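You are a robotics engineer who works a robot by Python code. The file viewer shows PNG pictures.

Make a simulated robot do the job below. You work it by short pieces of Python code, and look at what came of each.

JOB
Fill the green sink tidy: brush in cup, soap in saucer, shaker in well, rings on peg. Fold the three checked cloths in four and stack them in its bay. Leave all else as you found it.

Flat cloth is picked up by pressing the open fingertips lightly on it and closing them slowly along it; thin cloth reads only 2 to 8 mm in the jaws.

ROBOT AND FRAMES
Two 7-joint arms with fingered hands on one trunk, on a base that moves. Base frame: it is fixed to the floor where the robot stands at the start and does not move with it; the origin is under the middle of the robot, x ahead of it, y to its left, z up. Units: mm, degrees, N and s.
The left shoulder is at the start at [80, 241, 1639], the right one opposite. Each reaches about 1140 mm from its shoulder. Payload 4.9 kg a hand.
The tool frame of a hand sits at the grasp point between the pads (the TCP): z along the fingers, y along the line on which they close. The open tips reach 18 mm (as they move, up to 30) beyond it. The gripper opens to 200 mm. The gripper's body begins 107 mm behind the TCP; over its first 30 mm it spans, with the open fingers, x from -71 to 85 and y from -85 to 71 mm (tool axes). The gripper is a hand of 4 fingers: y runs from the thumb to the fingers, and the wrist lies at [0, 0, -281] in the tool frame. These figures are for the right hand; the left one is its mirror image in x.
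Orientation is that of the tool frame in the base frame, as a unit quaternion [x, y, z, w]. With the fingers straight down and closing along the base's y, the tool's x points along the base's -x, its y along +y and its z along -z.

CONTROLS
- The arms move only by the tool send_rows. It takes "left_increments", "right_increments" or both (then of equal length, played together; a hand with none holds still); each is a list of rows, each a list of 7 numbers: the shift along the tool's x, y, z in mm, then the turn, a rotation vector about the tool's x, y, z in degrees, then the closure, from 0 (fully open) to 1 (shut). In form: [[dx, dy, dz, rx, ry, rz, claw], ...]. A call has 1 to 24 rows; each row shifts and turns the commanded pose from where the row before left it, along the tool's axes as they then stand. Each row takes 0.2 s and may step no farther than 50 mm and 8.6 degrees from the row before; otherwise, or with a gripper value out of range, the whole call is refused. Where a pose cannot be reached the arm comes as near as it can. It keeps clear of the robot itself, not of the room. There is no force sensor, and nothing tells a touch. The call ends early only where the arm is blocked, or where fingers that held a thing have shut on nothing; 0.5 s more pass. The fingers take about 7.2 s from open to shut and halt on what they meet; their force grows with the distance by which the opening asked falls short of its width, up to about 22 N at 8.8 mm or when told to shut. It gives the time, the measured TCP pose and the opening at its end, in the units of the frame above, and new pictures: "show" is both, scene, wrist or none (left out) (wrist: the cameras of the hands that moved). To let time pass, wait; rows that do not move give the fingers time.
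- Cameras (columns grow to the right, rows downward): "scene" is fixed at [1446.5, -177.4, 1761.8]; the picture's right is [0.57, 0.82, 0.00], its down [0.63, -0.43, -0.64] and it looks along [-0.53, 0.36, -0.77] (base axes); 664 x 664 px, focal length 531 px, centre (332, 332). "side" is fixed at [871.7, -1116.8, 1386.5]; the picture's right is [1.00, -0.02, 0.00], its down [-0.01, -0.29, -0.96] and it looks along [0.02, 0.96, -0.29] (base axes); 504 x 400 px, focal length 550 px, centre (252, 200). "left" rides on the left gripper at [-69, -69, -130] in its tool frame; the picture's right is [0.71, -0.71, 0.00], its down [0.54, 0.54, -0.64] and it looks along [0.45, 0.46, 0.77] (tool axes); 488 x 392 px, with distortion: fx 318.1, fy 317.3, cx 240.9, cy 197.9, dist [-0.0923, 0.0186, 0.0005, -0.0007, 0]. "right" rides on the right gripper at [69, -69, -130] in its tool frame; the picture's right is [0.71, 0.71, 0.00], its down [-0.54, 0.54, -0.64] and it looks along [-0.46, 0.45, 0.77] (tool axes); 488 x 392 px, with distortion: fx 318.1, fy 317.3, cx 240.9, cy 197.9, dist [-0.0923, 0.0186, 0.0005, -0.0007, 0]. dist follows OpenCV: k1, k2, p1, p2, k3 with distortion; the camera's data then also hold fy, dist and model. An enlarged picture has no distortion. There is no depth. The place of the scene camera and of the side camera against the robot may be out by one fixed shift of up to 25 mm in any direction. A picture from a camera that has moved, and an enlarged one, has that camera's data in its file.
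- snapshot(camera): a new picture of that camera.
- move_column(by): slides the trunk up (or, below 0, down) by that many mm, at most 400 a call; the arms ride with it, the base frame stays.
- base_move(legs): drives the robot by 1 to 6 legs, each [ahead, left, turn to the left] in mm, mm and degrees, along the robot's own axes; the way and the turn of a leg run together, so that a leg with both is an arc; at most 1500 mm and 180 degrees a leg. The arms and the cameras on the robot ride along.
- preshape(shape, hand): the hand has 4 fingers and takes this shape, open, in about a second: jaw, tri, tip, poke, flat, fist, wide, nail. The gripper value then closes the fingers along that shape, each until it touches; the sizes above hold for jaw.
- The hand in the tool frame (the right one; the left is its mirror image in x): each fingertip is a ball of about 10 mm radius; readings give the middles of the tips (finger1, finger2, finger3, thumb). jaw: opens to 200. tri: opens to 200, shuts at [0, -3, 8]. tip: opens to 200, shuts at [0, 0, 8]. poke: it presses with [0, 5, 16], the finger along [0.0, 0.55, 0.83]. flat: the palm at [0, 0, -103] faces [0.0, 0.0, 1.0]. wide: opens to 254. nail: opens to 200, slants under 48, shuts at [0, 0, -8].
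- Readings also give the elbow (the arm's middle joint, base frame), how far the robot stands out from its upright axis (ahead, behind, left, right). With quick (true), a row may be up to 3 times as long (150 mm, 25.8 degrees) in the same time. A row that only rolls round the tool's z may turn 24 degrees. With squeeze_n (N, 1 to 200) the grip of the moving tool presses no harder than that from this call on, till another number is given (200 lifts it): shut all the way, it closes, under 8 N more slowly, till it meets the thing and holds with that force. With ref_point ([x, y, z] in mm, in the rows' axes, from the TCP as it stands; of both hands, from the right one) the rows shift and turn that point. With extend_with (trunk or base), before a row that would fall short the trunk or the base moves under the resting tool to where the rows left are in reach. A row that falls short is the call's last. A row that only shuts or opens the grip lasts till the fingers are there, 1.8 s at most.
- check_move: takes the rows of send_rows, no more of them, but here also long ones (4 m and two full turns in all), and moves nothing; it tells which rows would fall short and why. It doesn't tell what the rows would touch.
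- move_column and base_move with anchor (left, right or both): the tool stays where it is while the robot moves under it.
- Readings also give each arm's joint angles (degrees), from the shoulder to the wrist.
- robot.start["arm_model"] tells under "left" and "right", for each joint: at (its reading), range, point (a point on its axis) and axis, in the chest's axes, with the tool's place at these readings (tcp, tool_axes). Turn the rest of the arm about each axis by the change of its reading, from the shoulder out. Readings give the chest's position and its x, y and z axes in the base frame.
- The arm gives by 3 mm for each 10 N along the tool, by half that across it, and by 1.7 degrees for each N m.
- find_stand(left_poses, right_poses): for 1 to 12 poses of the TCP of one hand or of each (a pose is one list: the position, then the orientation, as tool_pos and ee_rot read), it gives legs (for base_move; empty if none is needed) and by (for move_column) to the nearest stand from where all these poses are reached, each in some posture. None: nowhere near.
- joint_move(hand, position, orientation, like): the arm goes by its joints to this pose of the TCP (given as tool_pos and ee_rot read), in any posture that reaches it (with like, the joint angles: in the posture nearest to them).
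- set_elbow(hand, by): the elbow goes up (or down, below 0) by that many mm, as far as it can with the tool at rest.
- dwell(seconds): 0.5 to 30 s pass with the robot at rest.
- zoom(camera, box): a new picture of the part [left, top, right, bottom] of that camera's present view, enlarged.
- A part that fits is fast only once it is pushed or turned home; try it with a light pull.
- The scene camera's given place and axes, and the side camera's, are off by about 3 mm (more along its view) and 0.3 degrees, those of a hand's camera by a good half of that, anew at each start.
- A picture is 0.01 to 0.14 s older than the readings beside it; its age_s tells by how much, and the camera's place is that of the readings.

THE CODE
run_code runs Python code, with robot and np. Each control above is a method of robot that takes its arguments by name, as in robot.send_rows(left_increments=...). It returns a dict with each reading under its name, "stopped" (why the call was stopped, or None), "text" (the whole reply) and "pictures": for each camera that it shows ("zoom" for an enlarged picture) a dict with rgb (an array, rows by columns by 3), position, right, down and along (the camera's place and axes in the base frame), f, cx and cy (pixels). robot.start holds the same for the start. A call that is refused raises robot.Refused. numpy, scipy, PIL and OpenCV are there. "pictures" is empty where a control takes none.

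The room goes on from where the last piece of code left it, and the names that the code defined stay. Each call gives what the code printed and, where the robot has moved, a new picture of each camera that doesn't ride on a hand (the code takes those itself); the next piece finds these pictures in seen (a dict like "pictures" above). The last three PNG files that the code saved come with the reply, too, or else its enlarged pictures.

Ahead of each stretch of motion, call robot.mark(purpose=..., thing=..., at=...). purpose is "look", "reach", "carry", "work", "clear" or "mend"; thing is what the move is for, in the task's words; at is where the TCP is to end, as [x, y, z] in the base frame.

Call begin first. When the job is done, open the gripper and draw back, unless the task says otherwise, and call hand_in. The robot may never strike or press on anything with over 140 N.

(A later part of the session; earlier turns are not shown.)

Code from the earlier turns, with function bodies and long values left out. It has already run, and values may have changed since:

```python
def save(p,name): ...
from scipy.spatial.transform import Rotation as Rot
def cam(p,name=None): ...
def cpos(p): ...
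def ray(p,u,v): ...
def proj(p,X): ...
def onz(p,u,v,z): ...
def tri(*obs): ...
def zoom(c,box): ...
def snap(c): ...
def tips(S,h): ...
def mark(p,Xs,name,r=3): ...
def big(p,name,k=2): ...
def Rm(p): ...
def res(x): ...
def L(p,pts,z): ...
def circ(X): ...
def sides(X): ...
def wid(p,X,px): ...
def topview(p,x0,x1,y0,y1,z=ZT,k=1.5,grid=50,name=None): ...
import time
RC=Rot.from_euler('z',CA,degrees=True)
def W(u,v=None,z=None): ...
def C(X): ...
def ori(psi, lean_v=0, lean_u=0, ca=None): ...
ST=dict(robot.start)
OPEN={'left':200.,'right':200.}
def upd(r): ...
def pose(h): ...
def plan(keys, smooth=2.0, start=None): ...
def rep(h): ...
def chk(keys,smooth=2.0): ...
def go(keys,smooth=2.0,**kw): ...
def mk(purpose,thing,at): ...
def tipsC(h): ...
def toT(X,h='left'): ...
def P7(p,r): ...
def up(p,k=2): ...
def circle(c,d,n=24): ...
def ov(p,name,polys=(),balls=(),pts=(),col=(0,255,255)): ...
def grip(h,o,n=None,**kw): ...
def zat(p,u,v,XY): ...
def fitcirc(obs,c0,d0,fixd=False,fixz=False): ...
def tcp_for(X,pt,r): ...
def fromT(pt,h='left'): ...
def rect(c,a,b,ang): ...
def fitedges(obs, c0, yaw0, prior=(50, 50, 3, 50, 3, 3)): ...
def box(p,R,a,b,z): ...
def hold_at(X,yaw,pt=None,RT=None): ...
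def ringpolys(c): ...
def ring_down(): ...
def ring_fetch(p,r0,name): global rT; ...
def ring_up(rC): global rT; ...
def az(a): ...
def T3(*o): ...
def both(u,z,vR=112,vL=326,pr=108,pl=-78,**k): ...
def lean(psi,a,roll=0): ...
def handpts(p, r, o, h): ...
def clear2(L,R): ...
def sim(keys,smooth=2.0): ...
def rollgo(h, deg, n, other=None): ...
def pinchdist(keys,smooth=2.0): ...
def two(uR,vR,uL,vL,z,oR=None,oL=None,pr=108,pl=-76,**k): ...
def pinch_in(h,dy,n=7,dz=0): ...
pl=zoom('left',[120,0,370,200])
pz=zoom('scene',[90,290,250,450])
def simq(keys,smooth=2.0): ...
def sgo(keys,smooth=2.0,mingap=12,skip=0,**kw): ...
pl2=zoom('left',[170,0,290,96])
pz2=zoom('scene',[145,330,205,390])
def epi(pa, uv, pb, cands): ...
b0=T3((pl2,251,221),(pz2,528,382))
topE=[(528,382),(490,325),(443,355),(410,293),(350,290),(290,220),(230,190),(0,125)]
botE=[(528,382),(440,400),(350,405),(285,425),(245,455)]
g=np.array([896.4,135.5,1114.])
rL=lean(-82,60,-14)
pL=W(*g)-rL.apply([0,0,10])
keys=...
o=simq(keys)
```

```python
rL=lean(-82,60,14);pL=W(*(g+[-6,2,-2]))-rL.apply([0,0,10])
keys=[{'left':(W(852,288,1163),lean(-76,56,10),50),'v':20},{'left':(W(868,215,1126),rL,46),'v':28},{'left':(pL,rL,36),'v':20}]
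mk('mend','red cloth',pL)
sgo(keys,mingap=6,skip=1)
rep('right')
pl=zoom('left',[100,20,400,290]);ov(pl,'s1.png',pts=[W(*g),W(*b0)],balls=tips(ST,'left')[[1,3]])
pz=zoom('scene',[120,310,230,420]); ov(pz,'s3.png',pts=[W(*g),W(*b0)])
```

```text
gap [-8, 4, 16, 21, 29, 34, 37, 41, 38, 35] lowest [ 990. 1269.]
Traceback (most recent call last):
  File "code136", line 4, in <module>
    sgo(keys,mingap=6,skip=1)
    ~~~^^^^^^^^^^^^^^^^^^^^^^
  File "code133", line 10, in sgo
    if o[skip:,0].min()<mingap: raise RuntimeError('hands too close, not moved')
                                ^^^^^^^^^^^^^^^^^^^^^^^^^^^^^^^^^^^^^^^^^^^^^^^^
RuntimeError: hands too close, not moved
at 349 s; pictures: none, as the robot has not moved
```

```python
sgo(keys,mingap=6,skip=2)
rep('right')
pl=zoom('left',[100,20,400,290]);ov(pl,'s1.png',pts=[W(*g),W(*b0)],balls=tips(ST,'left')[[1,3]])
pz=zoom('scene',[120,310,230,420]); ov(pz,'s3.png',pts=[W(*g),W(*b0)])
```

```text
gap [-8, 4, 16, 21, 29, 34, 37, 41, 38, 35] lowest [ 990. 1269.]
rows 10 t 354.0
left tcp [ 892.41  145.64 1114.6 ] zaxis [  6.7 -58.4] psi -88.3 w 35.5 elbow [ 605.46  143.6  1481.  ] q [-49.6, 106.4, 120.9, 106.2, -59.2, -102.2, -63.7]
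right tcp [ 925.12  110.5  1285.9 ] zaxis [ 0.1 -0.3] psi 114.5 w 0.0 elbow [ 701.37 -222.04 1475.  ] q [31.7, 101.7, -77.7, 90.2, 101.6, -102.3, -141.7]
at 355 s; pictures: scene, side, s1.png, s3.png
```

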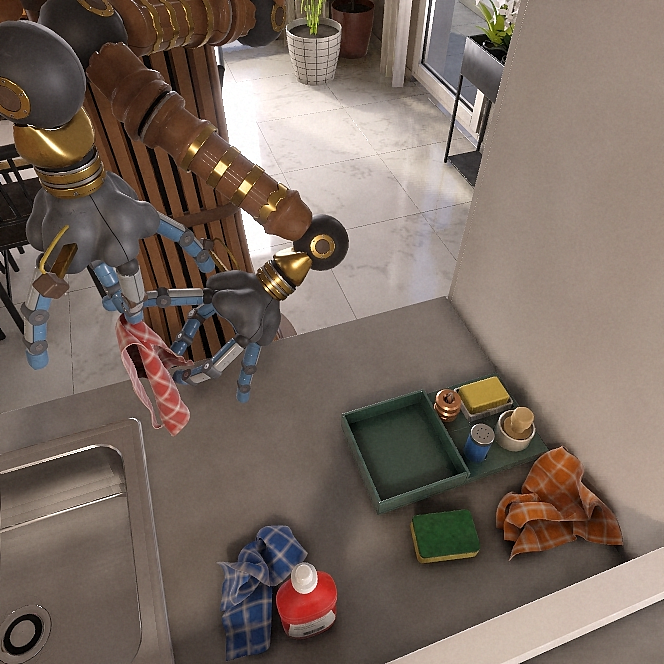

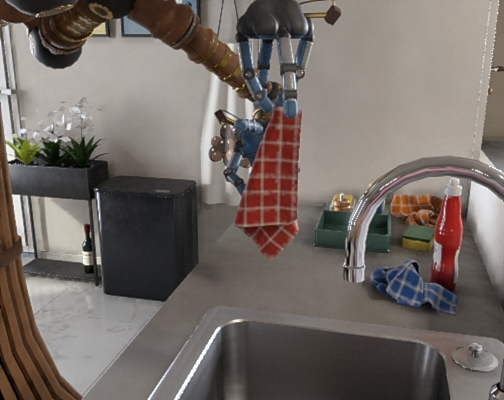

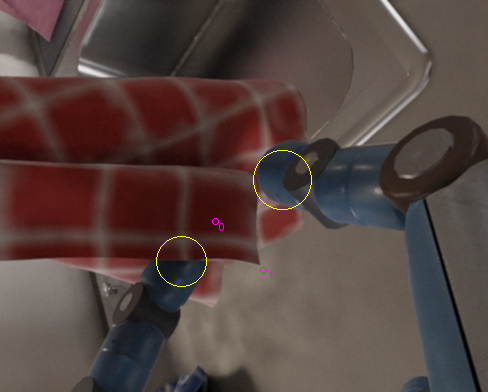

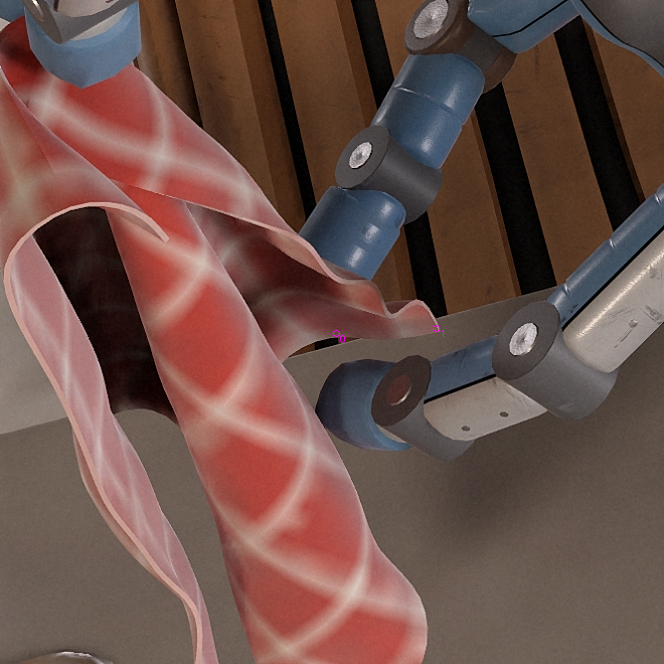

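```python
def close_with(h,dC,n=2):
    p,r=pose(h);d=r.inv().apply(RC.apply(dC))/n
    rows=[[*map(float,d),0,0,0,1.0] for i in range(n)]+[[0,0,0,0,0,0,1.0]]
    r=upd(robot.send_rows(**{h+'_increments':rows}));OPEN[h]=0
    print('close',r['stopped'],ST['clock'],ST[h+'_grip_width'],ST[h+'_fingertips']);rep(h)
close_with('left',[1.6,-4.6,4.5])
pl=zoom('left',[100,20,400,290]);save(pl,'s1.png')
pz=zoom('scene',[120,310,230,420]); save(pz,'s3.png')
```

```text
close None 358.2 9.0 [[-145.7, -0.2, -14.6], [0.5, 16.1, 9.0], [146.8, 0.2, -12.3], [0.4, -14.7, 7.7]]
left tcp [ 893.97  140.98 1118.9 ] zaxis [  6.9 -58.5] psi -88.1 w 9.0 elbow [ 602.83  141.86 1484.  ] q [-50.0, 106.8, 120.7, 106.1, -59.2, -101.9, -63.0]
at 359 s; pictures: scene, side, s1.png, s3.png
```

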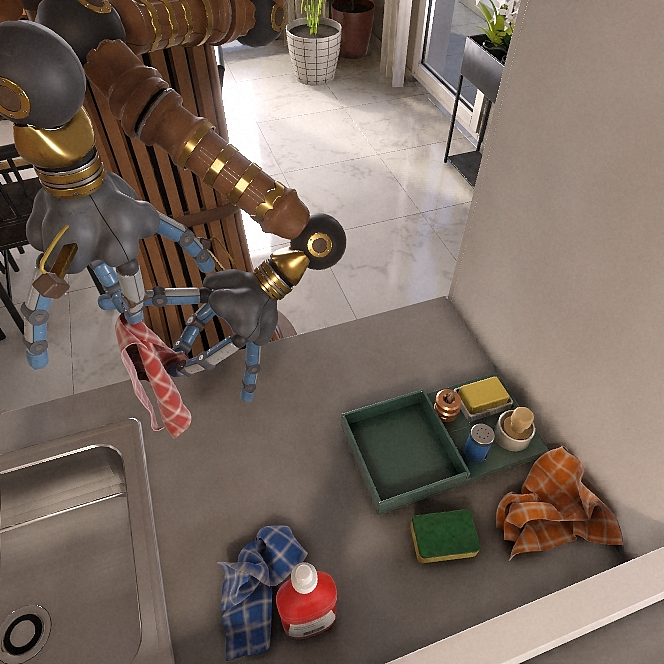

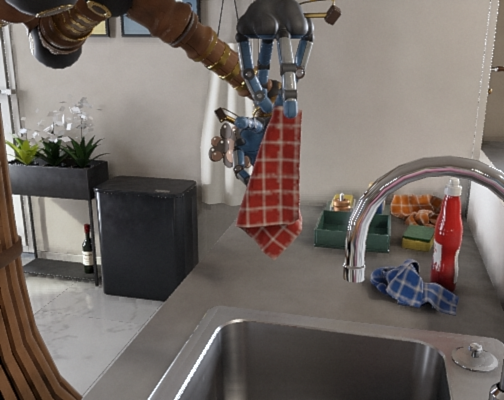

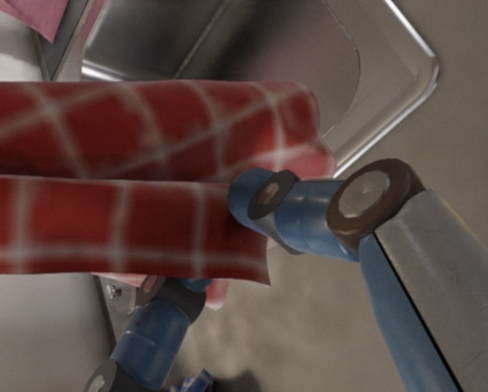

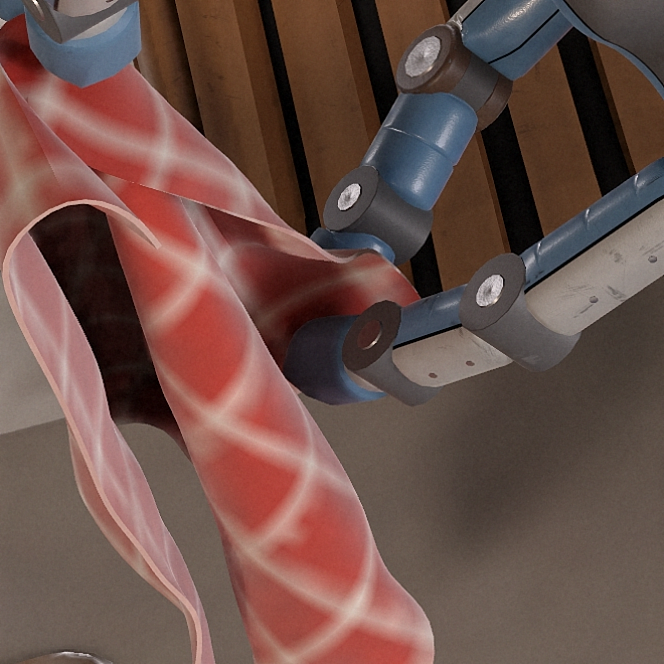

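```python
r=upd(robot.dwell(seconds=0.6));print(ST['left_grip_width'],ST['left_fingertips'])
pl=zoom('left',[100,20,400,290]);save(pl,'s1.png')
pz=zoom('scene',[120,310,230,420]); save(pz,'s3.png')
```

```text
0.0 [[-116.3, -0.1, 5.0], [-0.8, 5.6, 10.9], [122.6, -0.4, 3.9], [-0.2, -9.0, 10.8]]
at 362 s; pictures: scene, side, s1.png, s3.png
```

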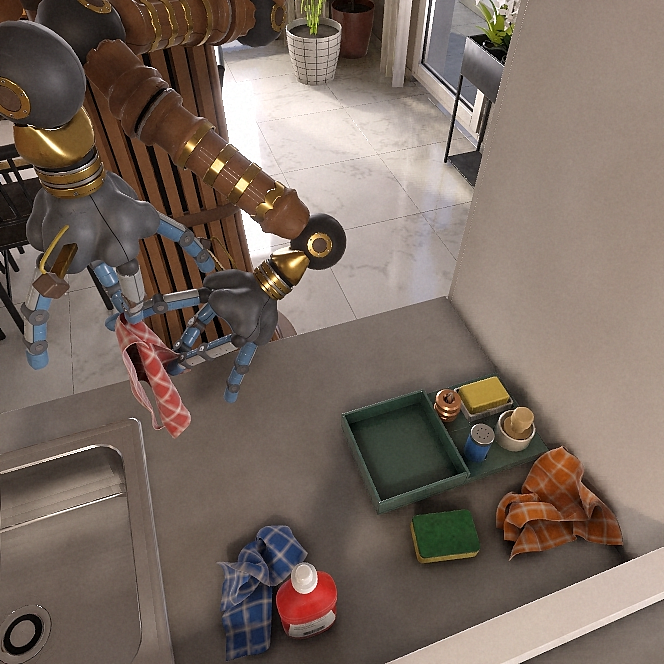

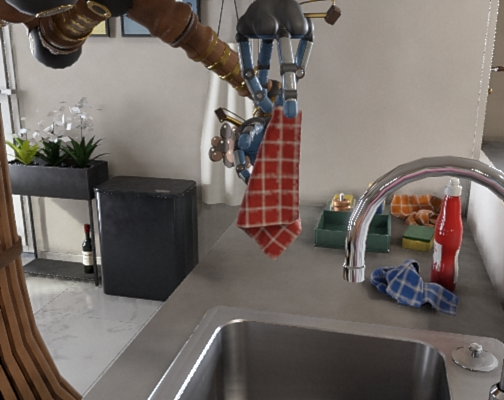

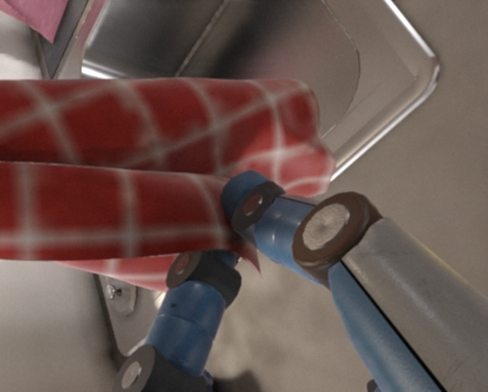

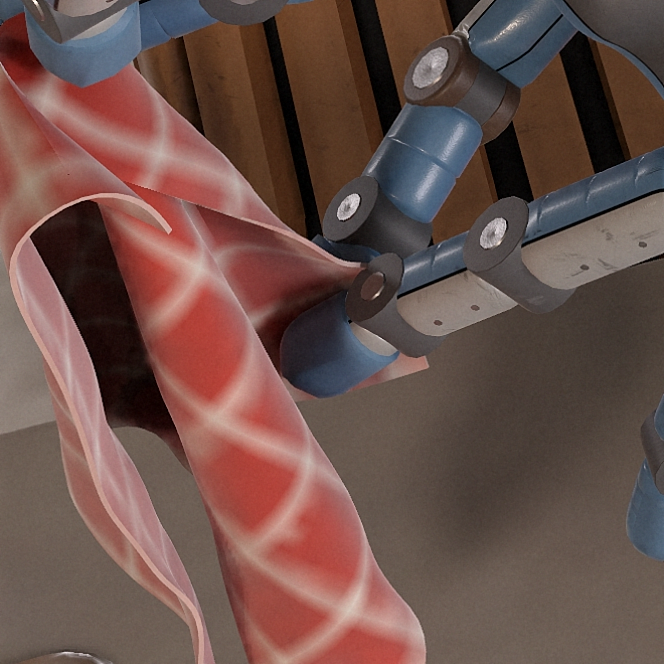

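```python
keys=[{'left':(W(885,220,1145),lean(-85,50,10),None),'right':(W(915,95,1255),lean(108,12),None),'v':25},
      {'left':(W(885,245,1210),lean(-95,25,0),None),'right':(W(900,88,1205),lean(80,30),None),'v':25},
      {'left':(W(890,200,1290),lean(-98,0),None),'right':(W(895,105,1165),lean(68,55),None),'v':25}]
sim(keys);pinchdist(keys);chk(keys)
```

```text
gap [26, 27, 20, 13, 3, -4, 1, 7, 10, 9, 3, -5, -3, 0] lowest [1010. 1056.]
dist [163, 156, 153, 154, 152, 146, 141, 142, 142, 137, 133, 137, 145, 148]
rows 14
every row is in reach
left fingertips at the last pose, as now bent (base frame): [[865.0, -144.0, 1284.0], [916.0, -40.0, 1279.0], [959.0, 76.0, 1287.0], [903.0, -34.0, 1279.0]]
right fingertips at the last pose, as now bent (base frame): [[856.0, -180.0, 1066.0], [888.0, -117.0, 1159.0], [934.0, -73.0, 1256.0], [904.0, -128.0, 1158.0]]
at 365 s; pictures: scene, side
```

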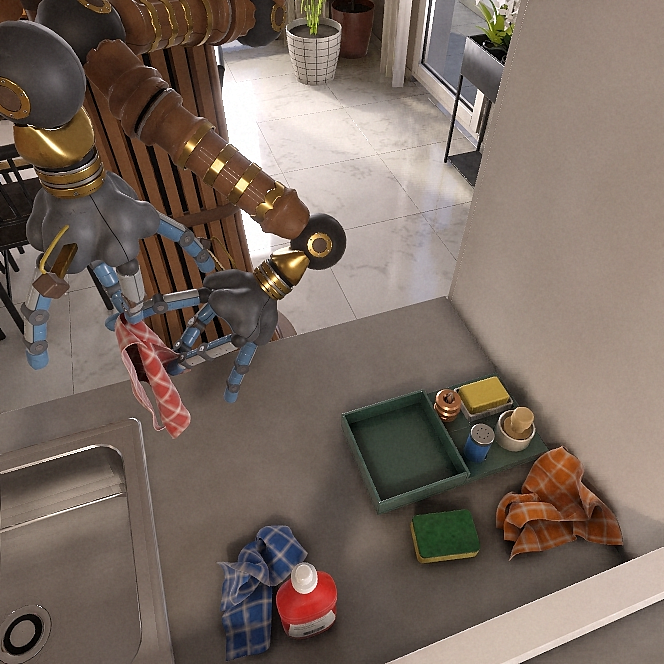

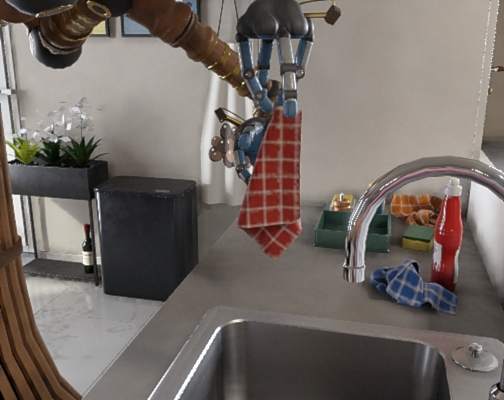

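```python
_HP={}
def hp(o,h):
    k=(int(o//4),h)
    if k not in _HP:
        P,r=handpts(np.zeros(3),Rot.identity(),k[0]*4,h);_HP[k]=(P,r)
    return _HP[k]
def gapf(L,R):
    a,ra=hp(L[2],'left');b,rb=hp(R[2],'right')
    a=L[0]+L[1].apply(a);b=R[0]+R[1].apply(b)
    return (np.linalg.norm(a[:,None]-b[None],axis=2)-ra[:,None]-rb[None]).min()
def mkpose(q,o): return (W(*q[:3]),lean(*q[3:6]),o)
def tune(Q,S,maxdist=1e9,want=28,iters=900,oL=None,oR=None,seed=0):
    # Q: [key][left 6, right 6] nominal; S: allowed spread (0 fixes it)
    Q=np.array(Q,float);S=np.broadcast_to(np.array(S,float),Q.shape);rng=np.random.default_rng(seed)
    oL=OPEN['left'] if oL is None else oL;oR=OPEN['right'] if oR is None else oR
    ts=np.array([.2,.4,.6,.8,1.])
    def cost(X):
        a=[(*pose('left'),oL),(*pose('right'),oR)];g=[];d=[]
        for x in X:
            b=[mkpose(x[:6],oL),mkpose(x[6:],oR)]
            rv=[(b[i][1]*a[i][1].inv()).as_rotvec() for i in(0,1)]
            for t in ts:
                c=[(a[i][0]*(1-t)+b[i][0]*t,Rot.from_rotvec(rv[i]*t)*a[i][1],a[i][2]) for i in(0,1)]
                g.append(gapf(*c));d.append(np.linalg.norm(c[0][0]+c[0][1].apply([0,0,11])-c[1][0]-c[1][1].apply([0,0,11])))
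            a=b
        g=np.array(g);d=np.array(d)
        return (np.maximum(want-g,0)**2).sum()+4*(np.maximum(d-maxdist,0)**2).sum()+3*(((X-Q)/np.where(S>0,S,1))**2).sum(),g.min(),d.max()
    X=Q.copy();best=cost(X)
    for i in range(iters):
        Y=X+rng.normal(size=X.shape)*S*0.35*(rng.random(X.shape)<0.2)
        c=cost(Y)
        if c[0]<best[0]: X,best=Y,c
    print(np.round(best,1));print(np.round(X).astype(int))
    return X
def tokeys(X,v=25,oL=None,oR=None): return [{'left':mkpose(x[:6],oL),'right':mkpose(x[6:],oR),'v':v} for x in X]
Q=[[885,225,1140,-85,50,10, 915,95,1255,108,12,0],[885,255,1210,-90,25,0, 900,85,1205,85,30,0],[890,200,1290,-90,0,0, 895,105,1155,72,55,0]]
t0=time.time();X=tune(Q,[15,15,15,10,10,8]*2,maxdist=164,iters=700);print(time.time()-t0)
keys=tokeys(X);sim(keys);pinchdist(keys)
```

```text
[ 37.8  28.5 162.5]
[[ 877  217 1137  -91   56   14  912   93 1250   97   15   -1]
 [ 875  245 1206  -87   29    5  910   75 1201   73   36    3]
 [ 884  204 1289  -98   15    7  896  101 1159   75   63    3]]
0.8559014797210693
gap [27, 33, 31, 32, 33, 35, 39, 42, 42, 34, 28, 33, 32, 33] lowest [1009. 1042.]
dist [163, 157, 153, 155, 153, 149, 149, 153, 155, 149, 142, 144, 150, 154]
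at 365 s; pictures: none, as the robot has not moved
```

```python
mk('mend','red cloth',W(884,204,1289))
sgo(keys)
grip('right',44,n=1)
k2=[{'right':(W(875,15,1150),lean(75,62,3),50),'left':(W(884,204,1289),lean(-92,8,3),None),'v':25}]
sgo(k2,mingap=5)
robot.dwell(seconds=1.0)
pr=snap('right');save(up(pr,2),'s1.png')
pd=zoom('side',[160,90,370,258]); save(pd,'s2.png')
pz=zoom('scene',[70,240,290,460]); save(pz,'s3.png')
```

```text
gap [27, 33, 31, 32, 33, 35, 39, 42, 42, 34, 28, 33, 32, 33] lowest [1009. 1042.]
rows 14 t 368.2
left tcp [ 883.97  203.42 1288.7 ] zaxis [ -2.1 -15.1] psi -104.5 w 0.0 elbow [ 522.62   93.45 1534.  ] q [-63.5, 110.5, 87.0, 93.4, -98.6, -101.4, -46.1]
right tcp [ 896.58  101.51 1159.7 ] zaxis [13.5 59.3] psi 73.6 w 0.0 elbow [ 513.31 -362.5  1144.  ] q [64.7, 57.5, -76.5, 113.7, 97.8, -59.9, -123.3]
grip None 369.5 45.2 [[146.2, 0.5, -12.6], [-0.8, 32.1, 8.0], [-146.0, -0.2, -12.1], [-0.4, -31.9, 7.8]]
gap [31, 29, 22, 15, 11, 12] lowest [1242. 1016.]
rows 6 t 371.2
left tcp [ 883.75  203.88 1289.  ] zaxis [-0.1 -7.7] psi -95.0 w 0.0 elbow [ 507.63   75.97 1514.  ] q [-66.3, 107.4, 83.0, 92.8, -100.8, -99.8, -34.5]
right tcp [ 874.92   14.65 1150.2 ] zaxis [13.4 58.6] psi 73.4 w 50.3 elbow [ 457.69 -386.72 1134.  ] q [73.9, 56.1, -76.0, 113.3, 103.4, -66.8, -130.6]
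at 373 s; pictures: scene, side, s1.png, s2.png, s3.png
```

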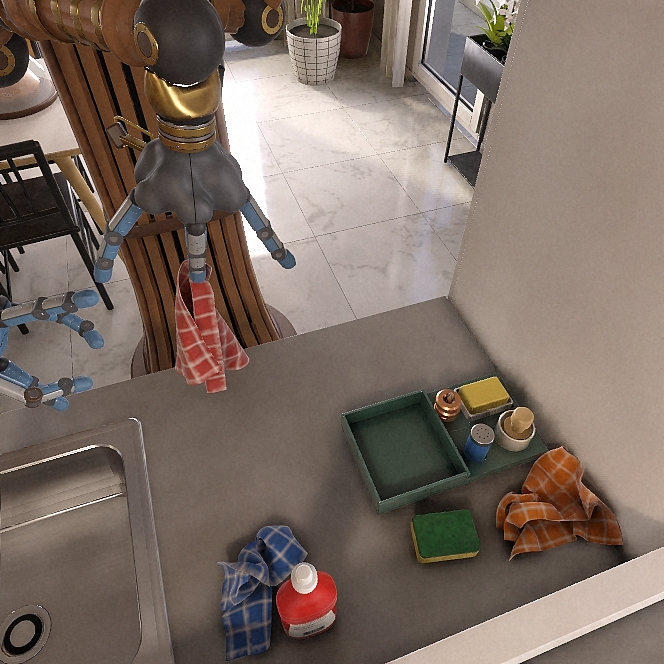

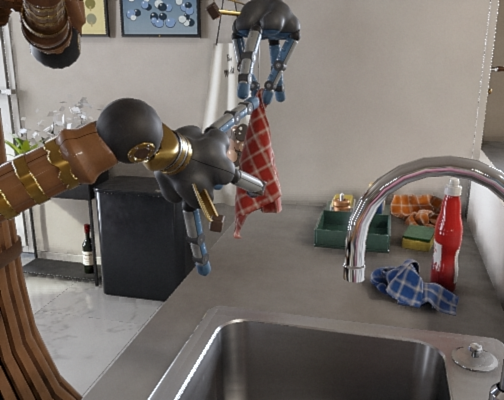

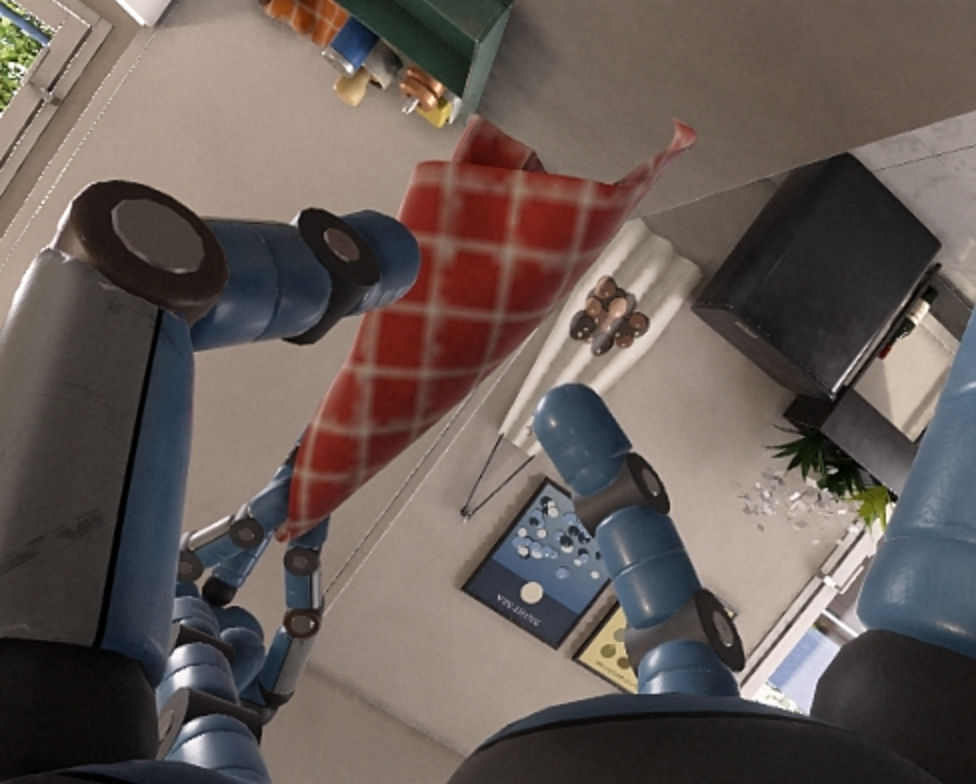

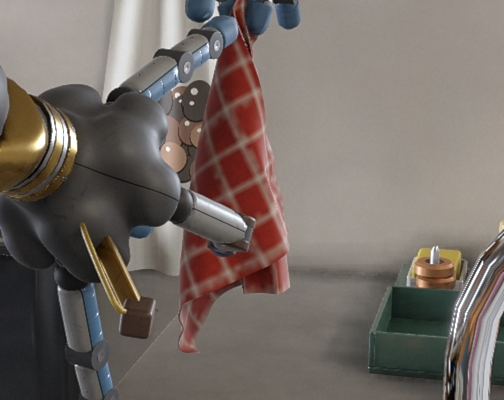

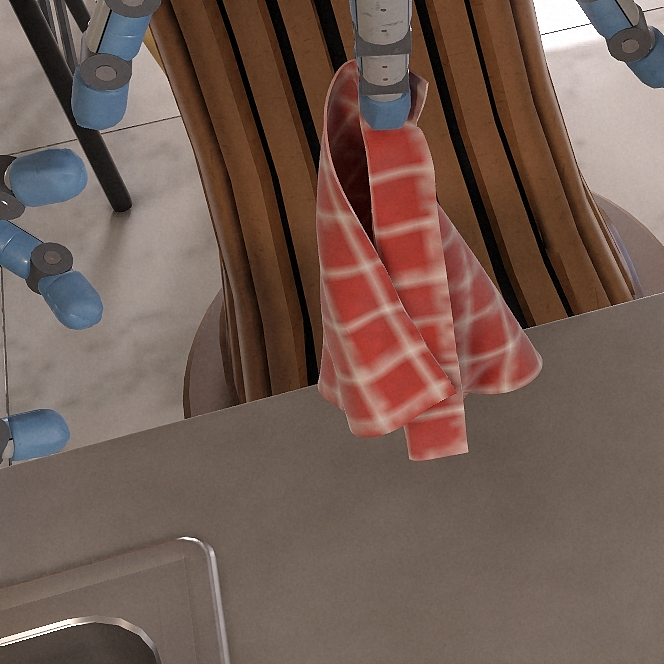

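```python
pd2=zoom('side',[240,165,310,221]); save(pd2,'s2.png')
pz2=zoom('scene',[170,325,250,405]); save(pz2,'s3.png')
pl=zoom('left',[100,0,400,270]);save(pl,'s1.png')
```

```text
at 374 s; pictures: s2.png, s3.png, s1.png
```

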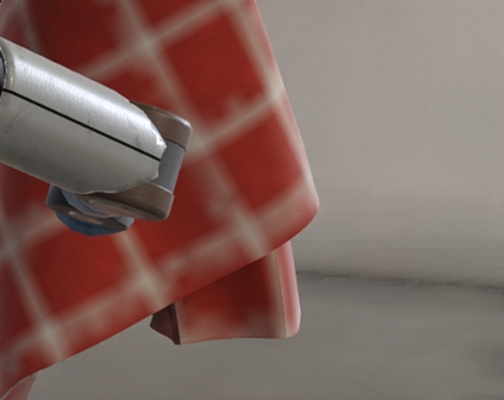

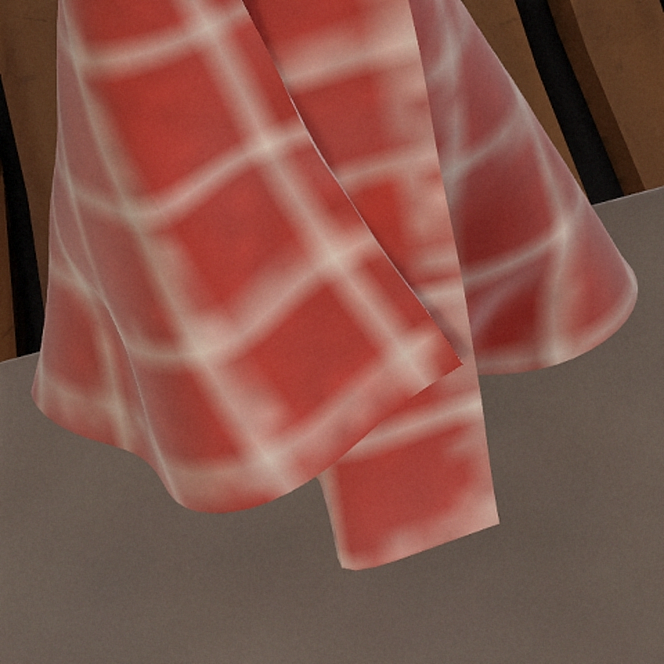

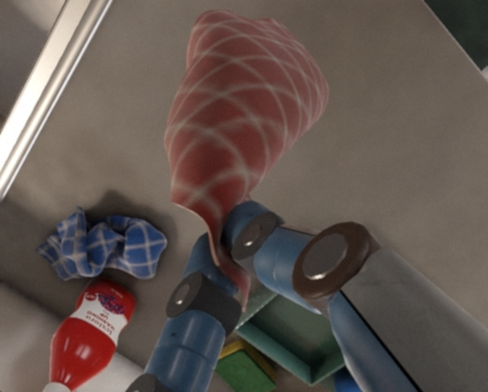

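```python
rL=ori(-92,14,36)
keys=[{'left':(W(890,215,1292),rL,None),'v':25,'w':7}]
mk('mend','red cloth',W(890,215,1292))
sgo(keys,mingap=8)
robot.dwell(seconds=1.0)
pr=snap('right');save(up(pr,2),'s1.png')
pd=zoom('side',[160,90,370,258]); save(pd,'s2.png')
pz=zoom('scene',[90,240,310,460]); save(pz,'s3.png')
```

```text
gap [12, 10, 9, 9, 11, 14, 18, 22, 22] lowest [1248. 1016.]
rows 9 t 377.3
left tcp [ 889.93  214.02 1291.6 ] zaxis [33.4 12. ] psi -96.8 w 0.0 elbow [ 435.35   32.79 1261.  ] q [-76.3, 72.0, 54.2, 112.9, -78.8, -93.7, -30.5]
at 379 s; pictures: scene, side, s1.png, s2.png, s3.png
```

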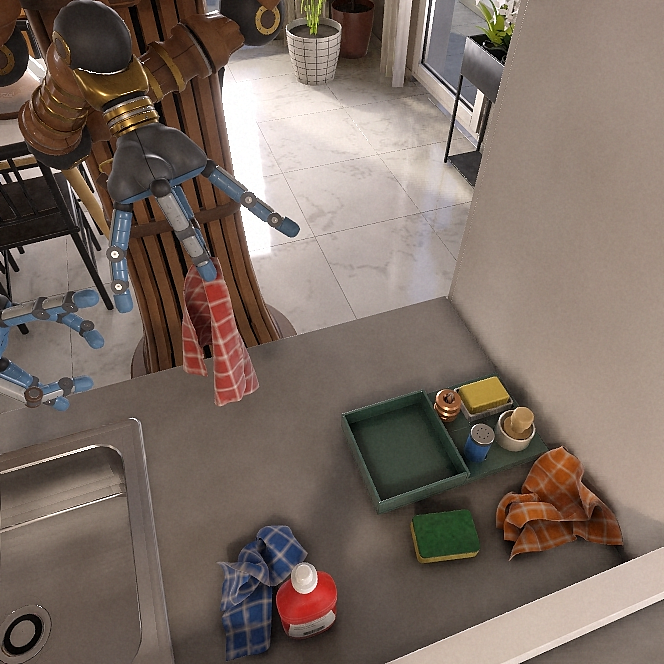

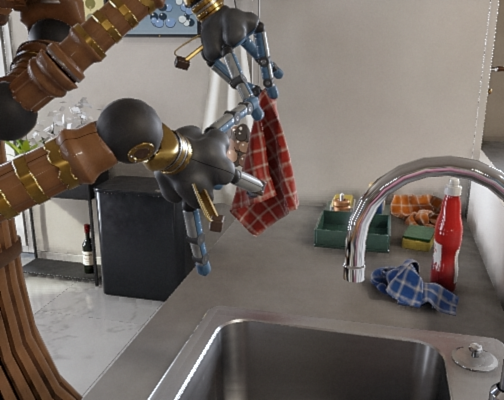

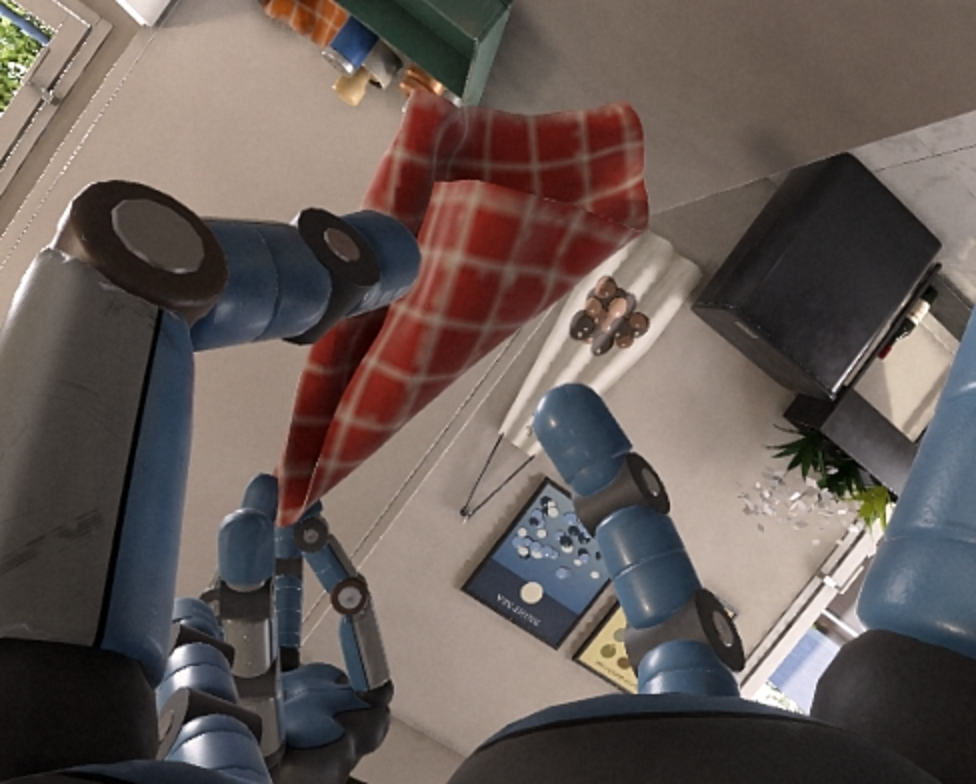

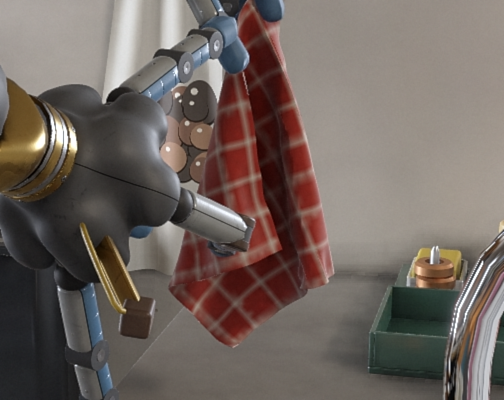

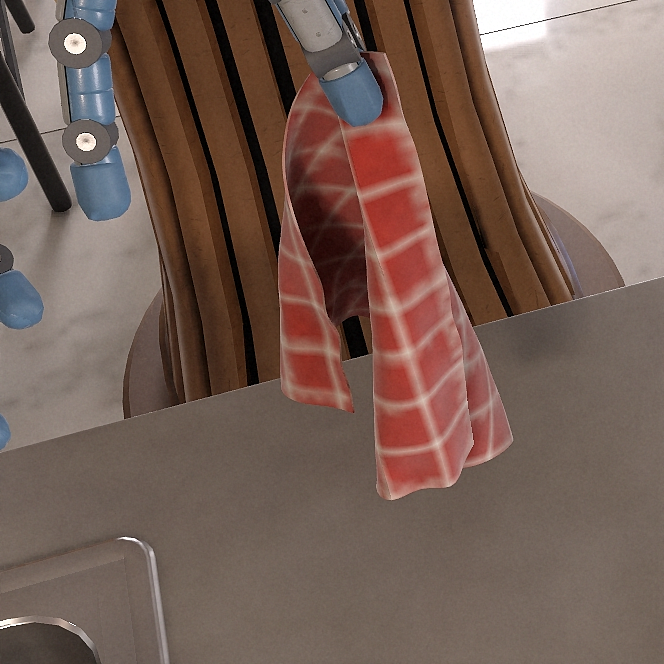

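```python
pr2=up(pr,2)
c0=T3((pd,282,249),(pz,353,411),(pr2,435,182))
pq=zoom('right',[200,70,330,174]);save(pq,'s1.png')
pd2=zoom('side',[235,160,305,216]); save(pd2,'s2.png')
pz2=zoom('scene',[170,320,235,385]); save(pz2,'s3.png')
```

```text
[ 920.87  175.63 1095.39] [1.3, 2.1, 1.7]
at 380 s; pictures: s1.png, s2.png, s3.png
```

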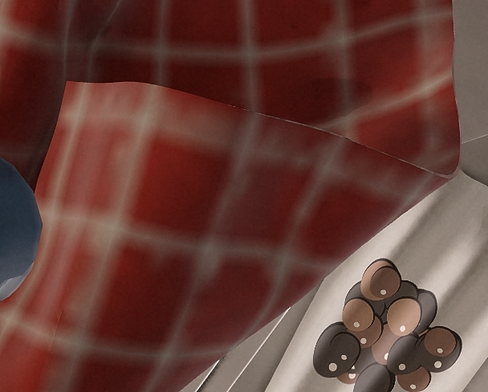

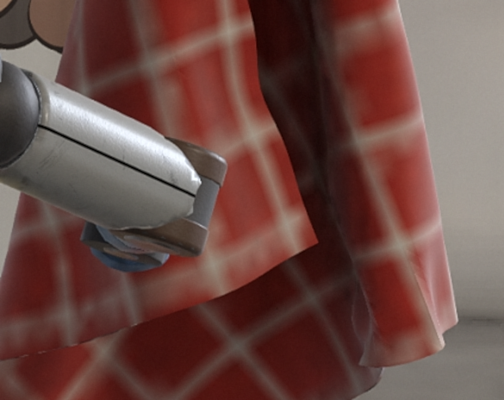

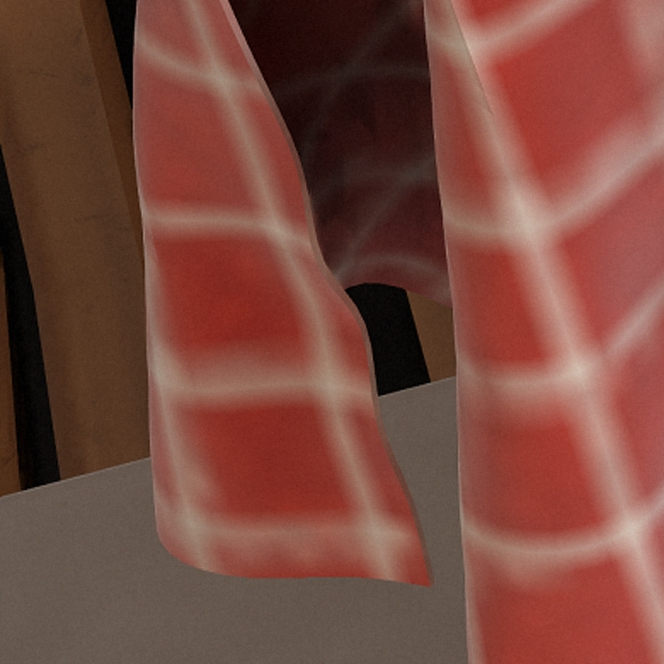

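```python
c0=T3((pd2,317,241),(pz2,431,586),(pq,66,80))
x11=T3((pd2,285,225),(pz2,378,535),(pq,78,118))
x12=T3((pd2,250,135),(pz2,330,388),(pq,57,218))
x21=T3((pd2,212,272),(pz2,190,525),(pq,148,118))
print(x21-x11,x12-x11,np.linalg.norm(x21-x11),np.linalg.norm(x12-x11))
A_=epi(pd2,(440,345),zoom('scene',[170,330,270,430]),[(280,500),(480,500)])
```

```text
[ 922.83  183.03 1093.96] [0.6, 0.6, 1.0]
[ 914.71  177.48 1099.99] [0.8, 0.2, 0.7]
[ 904.33  176.74 1124.78] [0.3, 0.4, 0.4]
[ 899.57  150.47 1093.43] [1.0, 0.9, 0.7]
[-15.15 -27.01  -6.56] [-10.38  -0.73  24.8 ] 31.651993478658582 26.89085976815935
0.1 [ 957.49  182.97 1066.46] [328.28 500.  ]
at 380 s; pictures: 522_zoom.png
```

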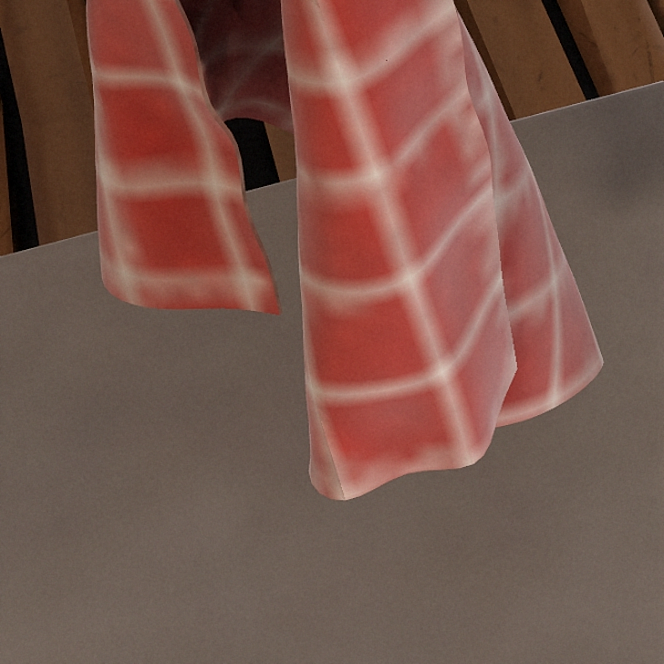

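```python
def yawed(r,d): return Rot.from_euler('z',d,degrees=True)*r
rL=yawed(ori(-92,30,56),-70)
keys=[{'left':(W(885,235,1285),yawed(ori(-92,22,46),-25),None),'right':(W(900,10,1140),lean(88,58,0),50),'v':25},
      {'left':(W(880,225,1275),rL,None),'right':(W(940,30,1135),lean(105,55,0),50),'v':25}]
sim(keys);chk(keys)
```

```text
gap [21, 26, 35, 46, 57, 66, 77, 89, 100, 103, 100, 99] lowest [1209. 1012.]
rows 12
every row is in reach
left fingertips at the last pose, as now bent (base frame): [[813.0, -47.0, 1220.0], [912.0, -21.0, 1274.0], [1014.0, 22.0, 1328.0], [915.0, -13.0, 1263.0]]
right fingertips at the last pose, as now bent (base frame): [[916.0, -308.0, 1023.0], [881.0, -207.0, 1130.0], [916.0, -140.0, 1262.0], [951.0, -207.0, 1130.0]]
at 380 s; pictures: scene, side
```

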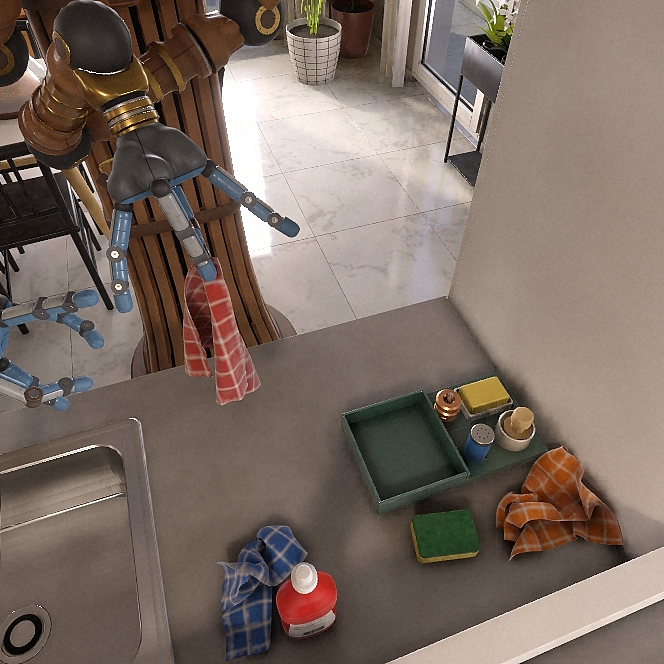

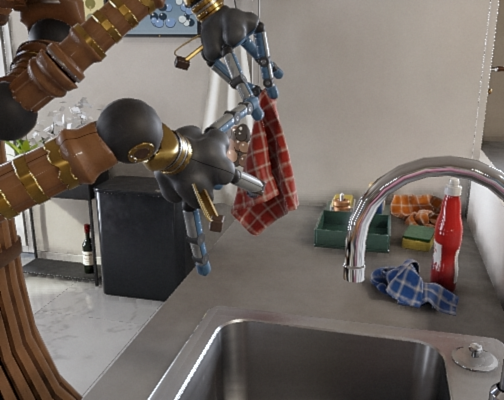

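```python
mk('mend','red cloth',W(880,225,1275))
sgo(keys)
robot.dwell(seconds=1.0)
pr=snap('right');save(up(pr,2),'s1.png')
pd=zoom('side',[160,90,370,258]); save(pd,'s2.png')
pz=zoom('scene',[90,240,310,460]); save(pz,'s3.png')
```

```text
gap [21, 26, 35, 46, 57, 66, 77, 89, 100, 103, 100, 99] lowest [1209. 1012.]
rows 12 t 383.2
left tcp [ 880.09  224.85 1275.6 ] zaxis [ 41.7 -36.7] psi 175.6 w 0.0 elbow [ 498.75   70.49 1235.  ] q [-67.6, 70.3, 75.1, 135.1, -14.7, -115.6, -104.5]
right tcp [ 940.03   30.13 1134.7 ] zaxis [-12.7  52.1] psi 105.3 w 50.3 elbow [ 615.49 -322.69 1219.  ] q [49.2, 67.8, -70.3, 79.4, 117.4, -90.4, -162.9]
at 385 s; pictures: scene, side, s1.png, s2.png, s3.png
```

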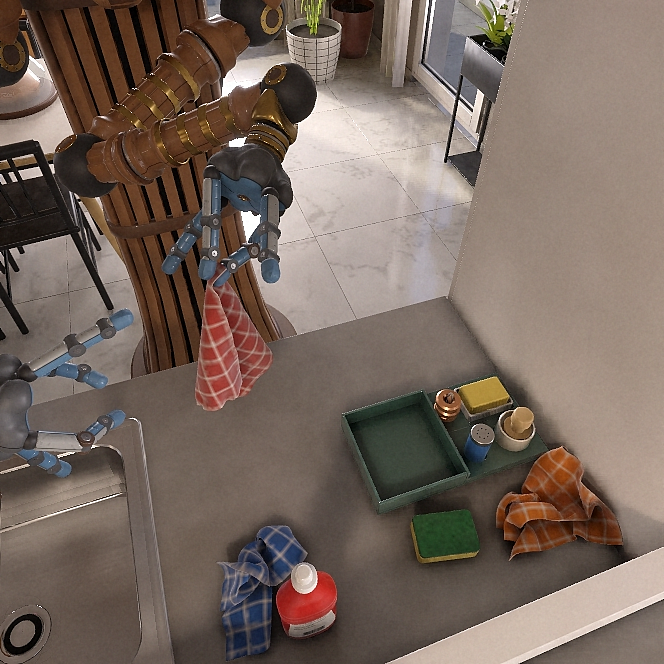

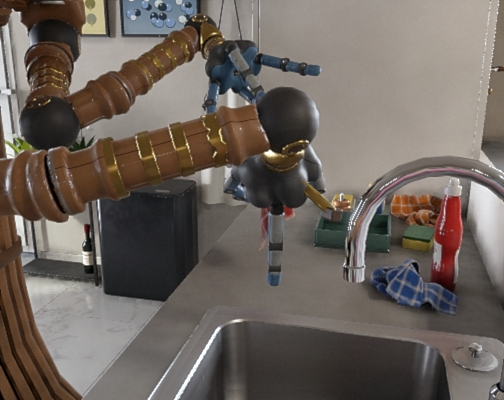

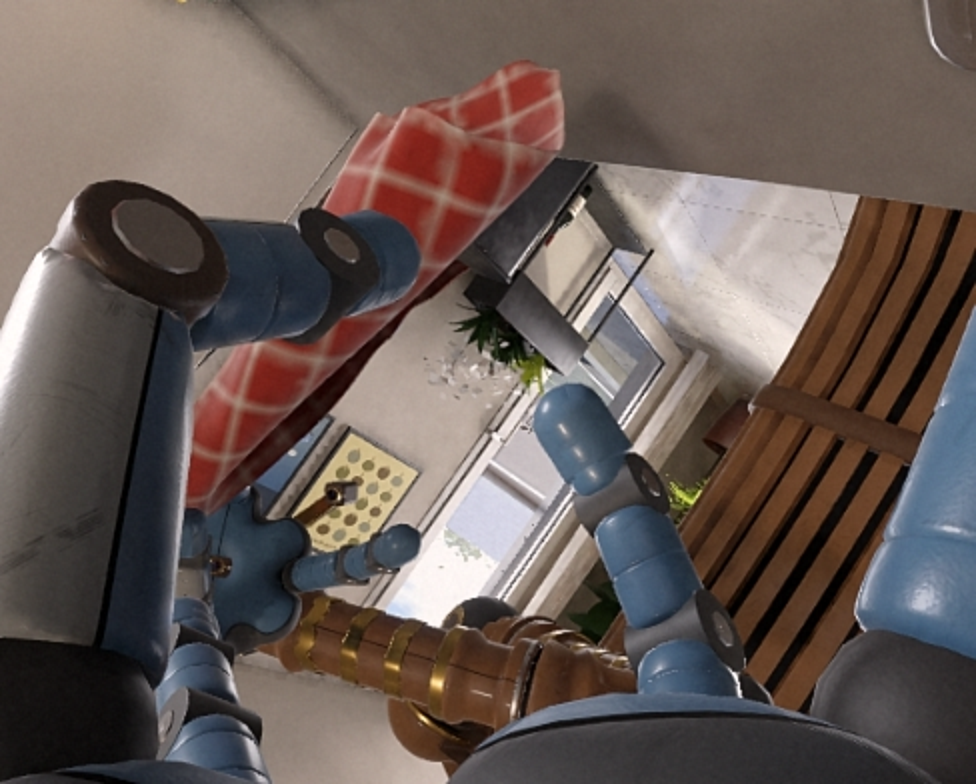

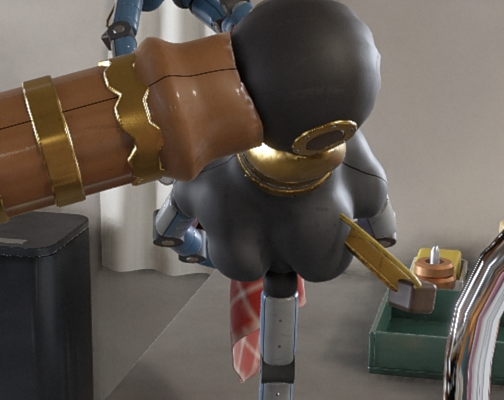

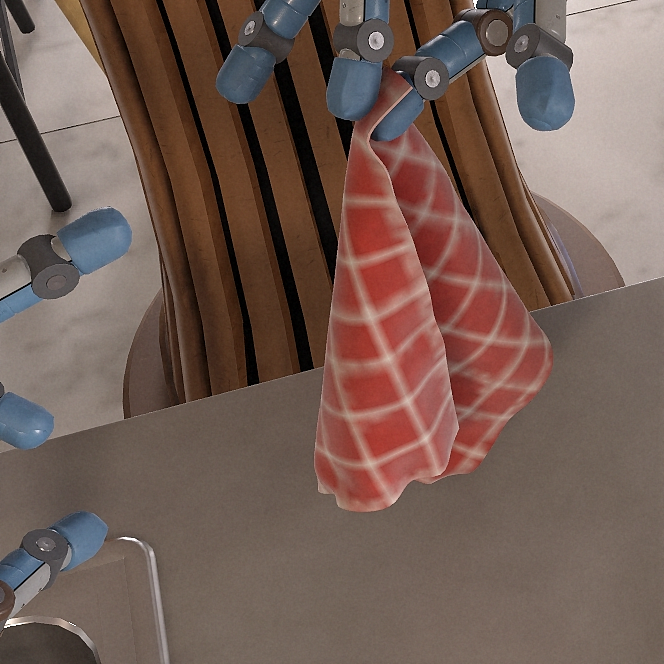

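```python
pl=snap('left');save(up(pl,2),'s1.png')
pq=zoom('right',[120,20,320,220]);save(pq,'s2.png')
pd2=zoom('side',[190,140,320,260]); save(pd2,'s3.png')
```

```text
at 389 s; pictures: s1.png, s2.png, s3.png
```

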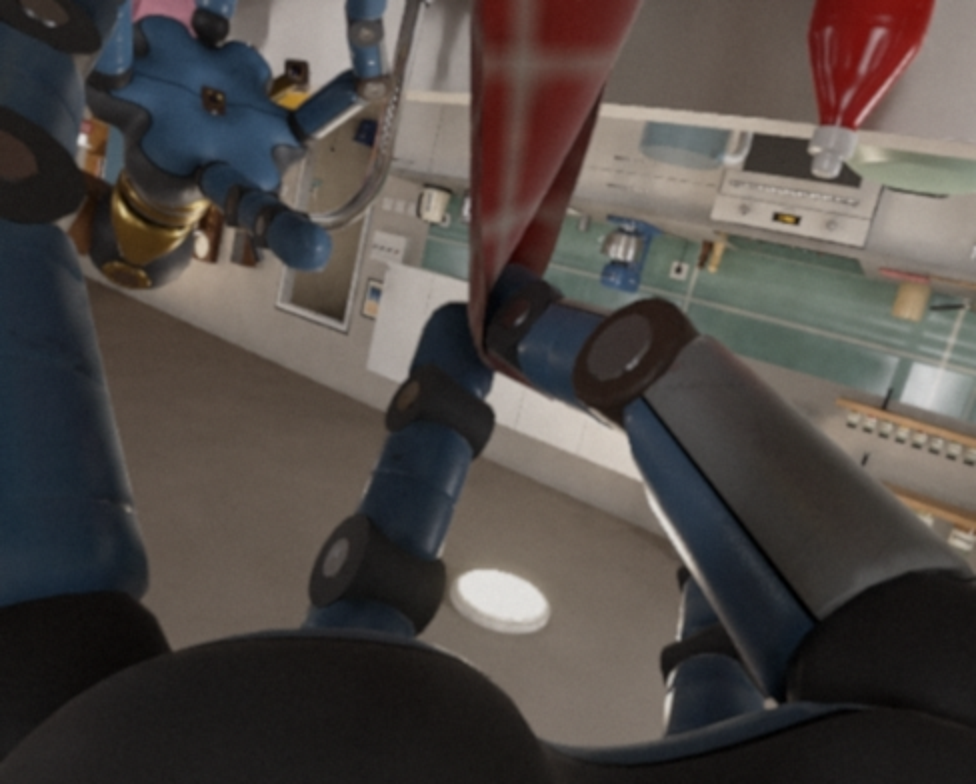

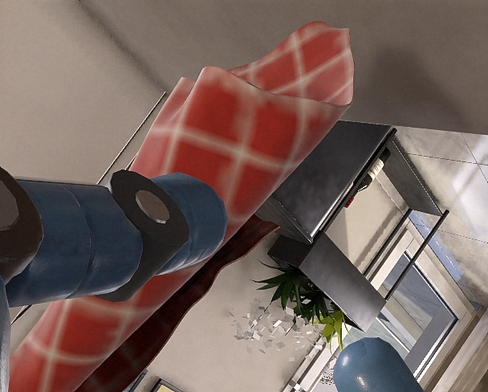

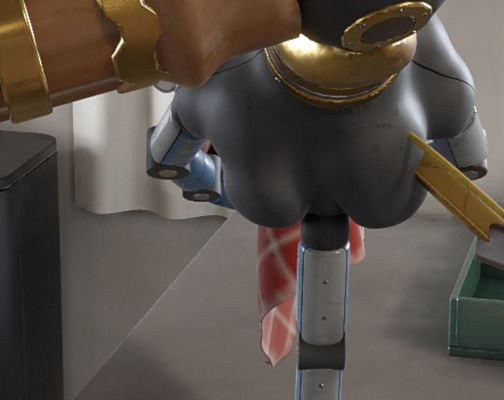

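```python
pin=pose('left')[0]+pose('left')[1].apply([0,0,11])
o,d=ray(pq,280,226);d=d/np.linalg.norm(d)
for t in range(180,480,25):
    X=o+d*t;print(t,C(X),round(np.linalg.norm(X-pin)),np.round(proj(pz,X)),np.round(proj(pd2,X)))
print(C(pin))
```

```text
180 [ 944.71   51.01 1111.75] 238 [ 97. 504.] [326. 216.]
205 [ 930.7    70.95 1106.16] 225 [140. 476.] [308. 213.]
230 [ 916.69   90.89 1100.57] 215 [181. 448.] [290. 211.]
255 [ 902.69  110.82 1094.98] 207 [220. 422.] [273. 209.]
280 [ 888.68  130.76 1089.39] 201 [258. 397.] [257. 206.]
305 [ 874.67  150.7  1083.8 ] 199 [294. 373.] [242. 204.]
330 [ 860.66  170.64 1078.21] 200 [329. 350.] [227. 202.]
355 [ 846.65  190.57 1072.62] 204 [362. 327.] [213. 200.]
380 [ 832.64  210.51 1067.03] 211 [394. 306.] [199. 198.]
405 [ 818.63  230.45 1061.44] 221 [425. 285.] [186. 197.]
430 [ 804.62  250.38 1055.85] 232 [455. 265.] [174. 195.]
455 [ 790.61  270.32 1050.26] 246 [484. 246.] [162. 193.]
[ 887.42  218.28 1270.68]
at 389 s; pictures: none, as the robot has not moved
```

```python
keys=[{'left':(W(890,230,1285),yawed(ori(-92,14,54),-25),None),'right':(W(850,40,1110),lean(75,60,0),50),'v':20,'w':7}]
mk('mend','red cloth',W(850,40,1110))
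sgo(keys)
robot.dwell(seconds=1.0)
pr=snap('right');save(up(pr,2),'s1.png')
pd=zoom('side',[160,90,370,258]); save(pd,'s2.png')
pz=zoom('scene',[90,240,310,460]); save(pz,'s3.png')
```

```text
gap [98, 97, 82, 60, 39, 19, 8, 6] lowest [1211.  979.]
Traceback (most recent call last):
  File "code151", line 3, in <module>
    sgo(keys)
    ~~~^^^^^^
  File "code133", line 10, in sgo
    if o[skip:,0].min()<mingap: raise RuntimeError('hands too close, not moved')
                                ^^^^^^^^^^^^^^^^^^^^^^^^^^^^^^^^^^^^^^^^^^^^^^^^
RuntimeError: hands too close, not moved
at 389 s; pictures: none, as the robot has not moved
```

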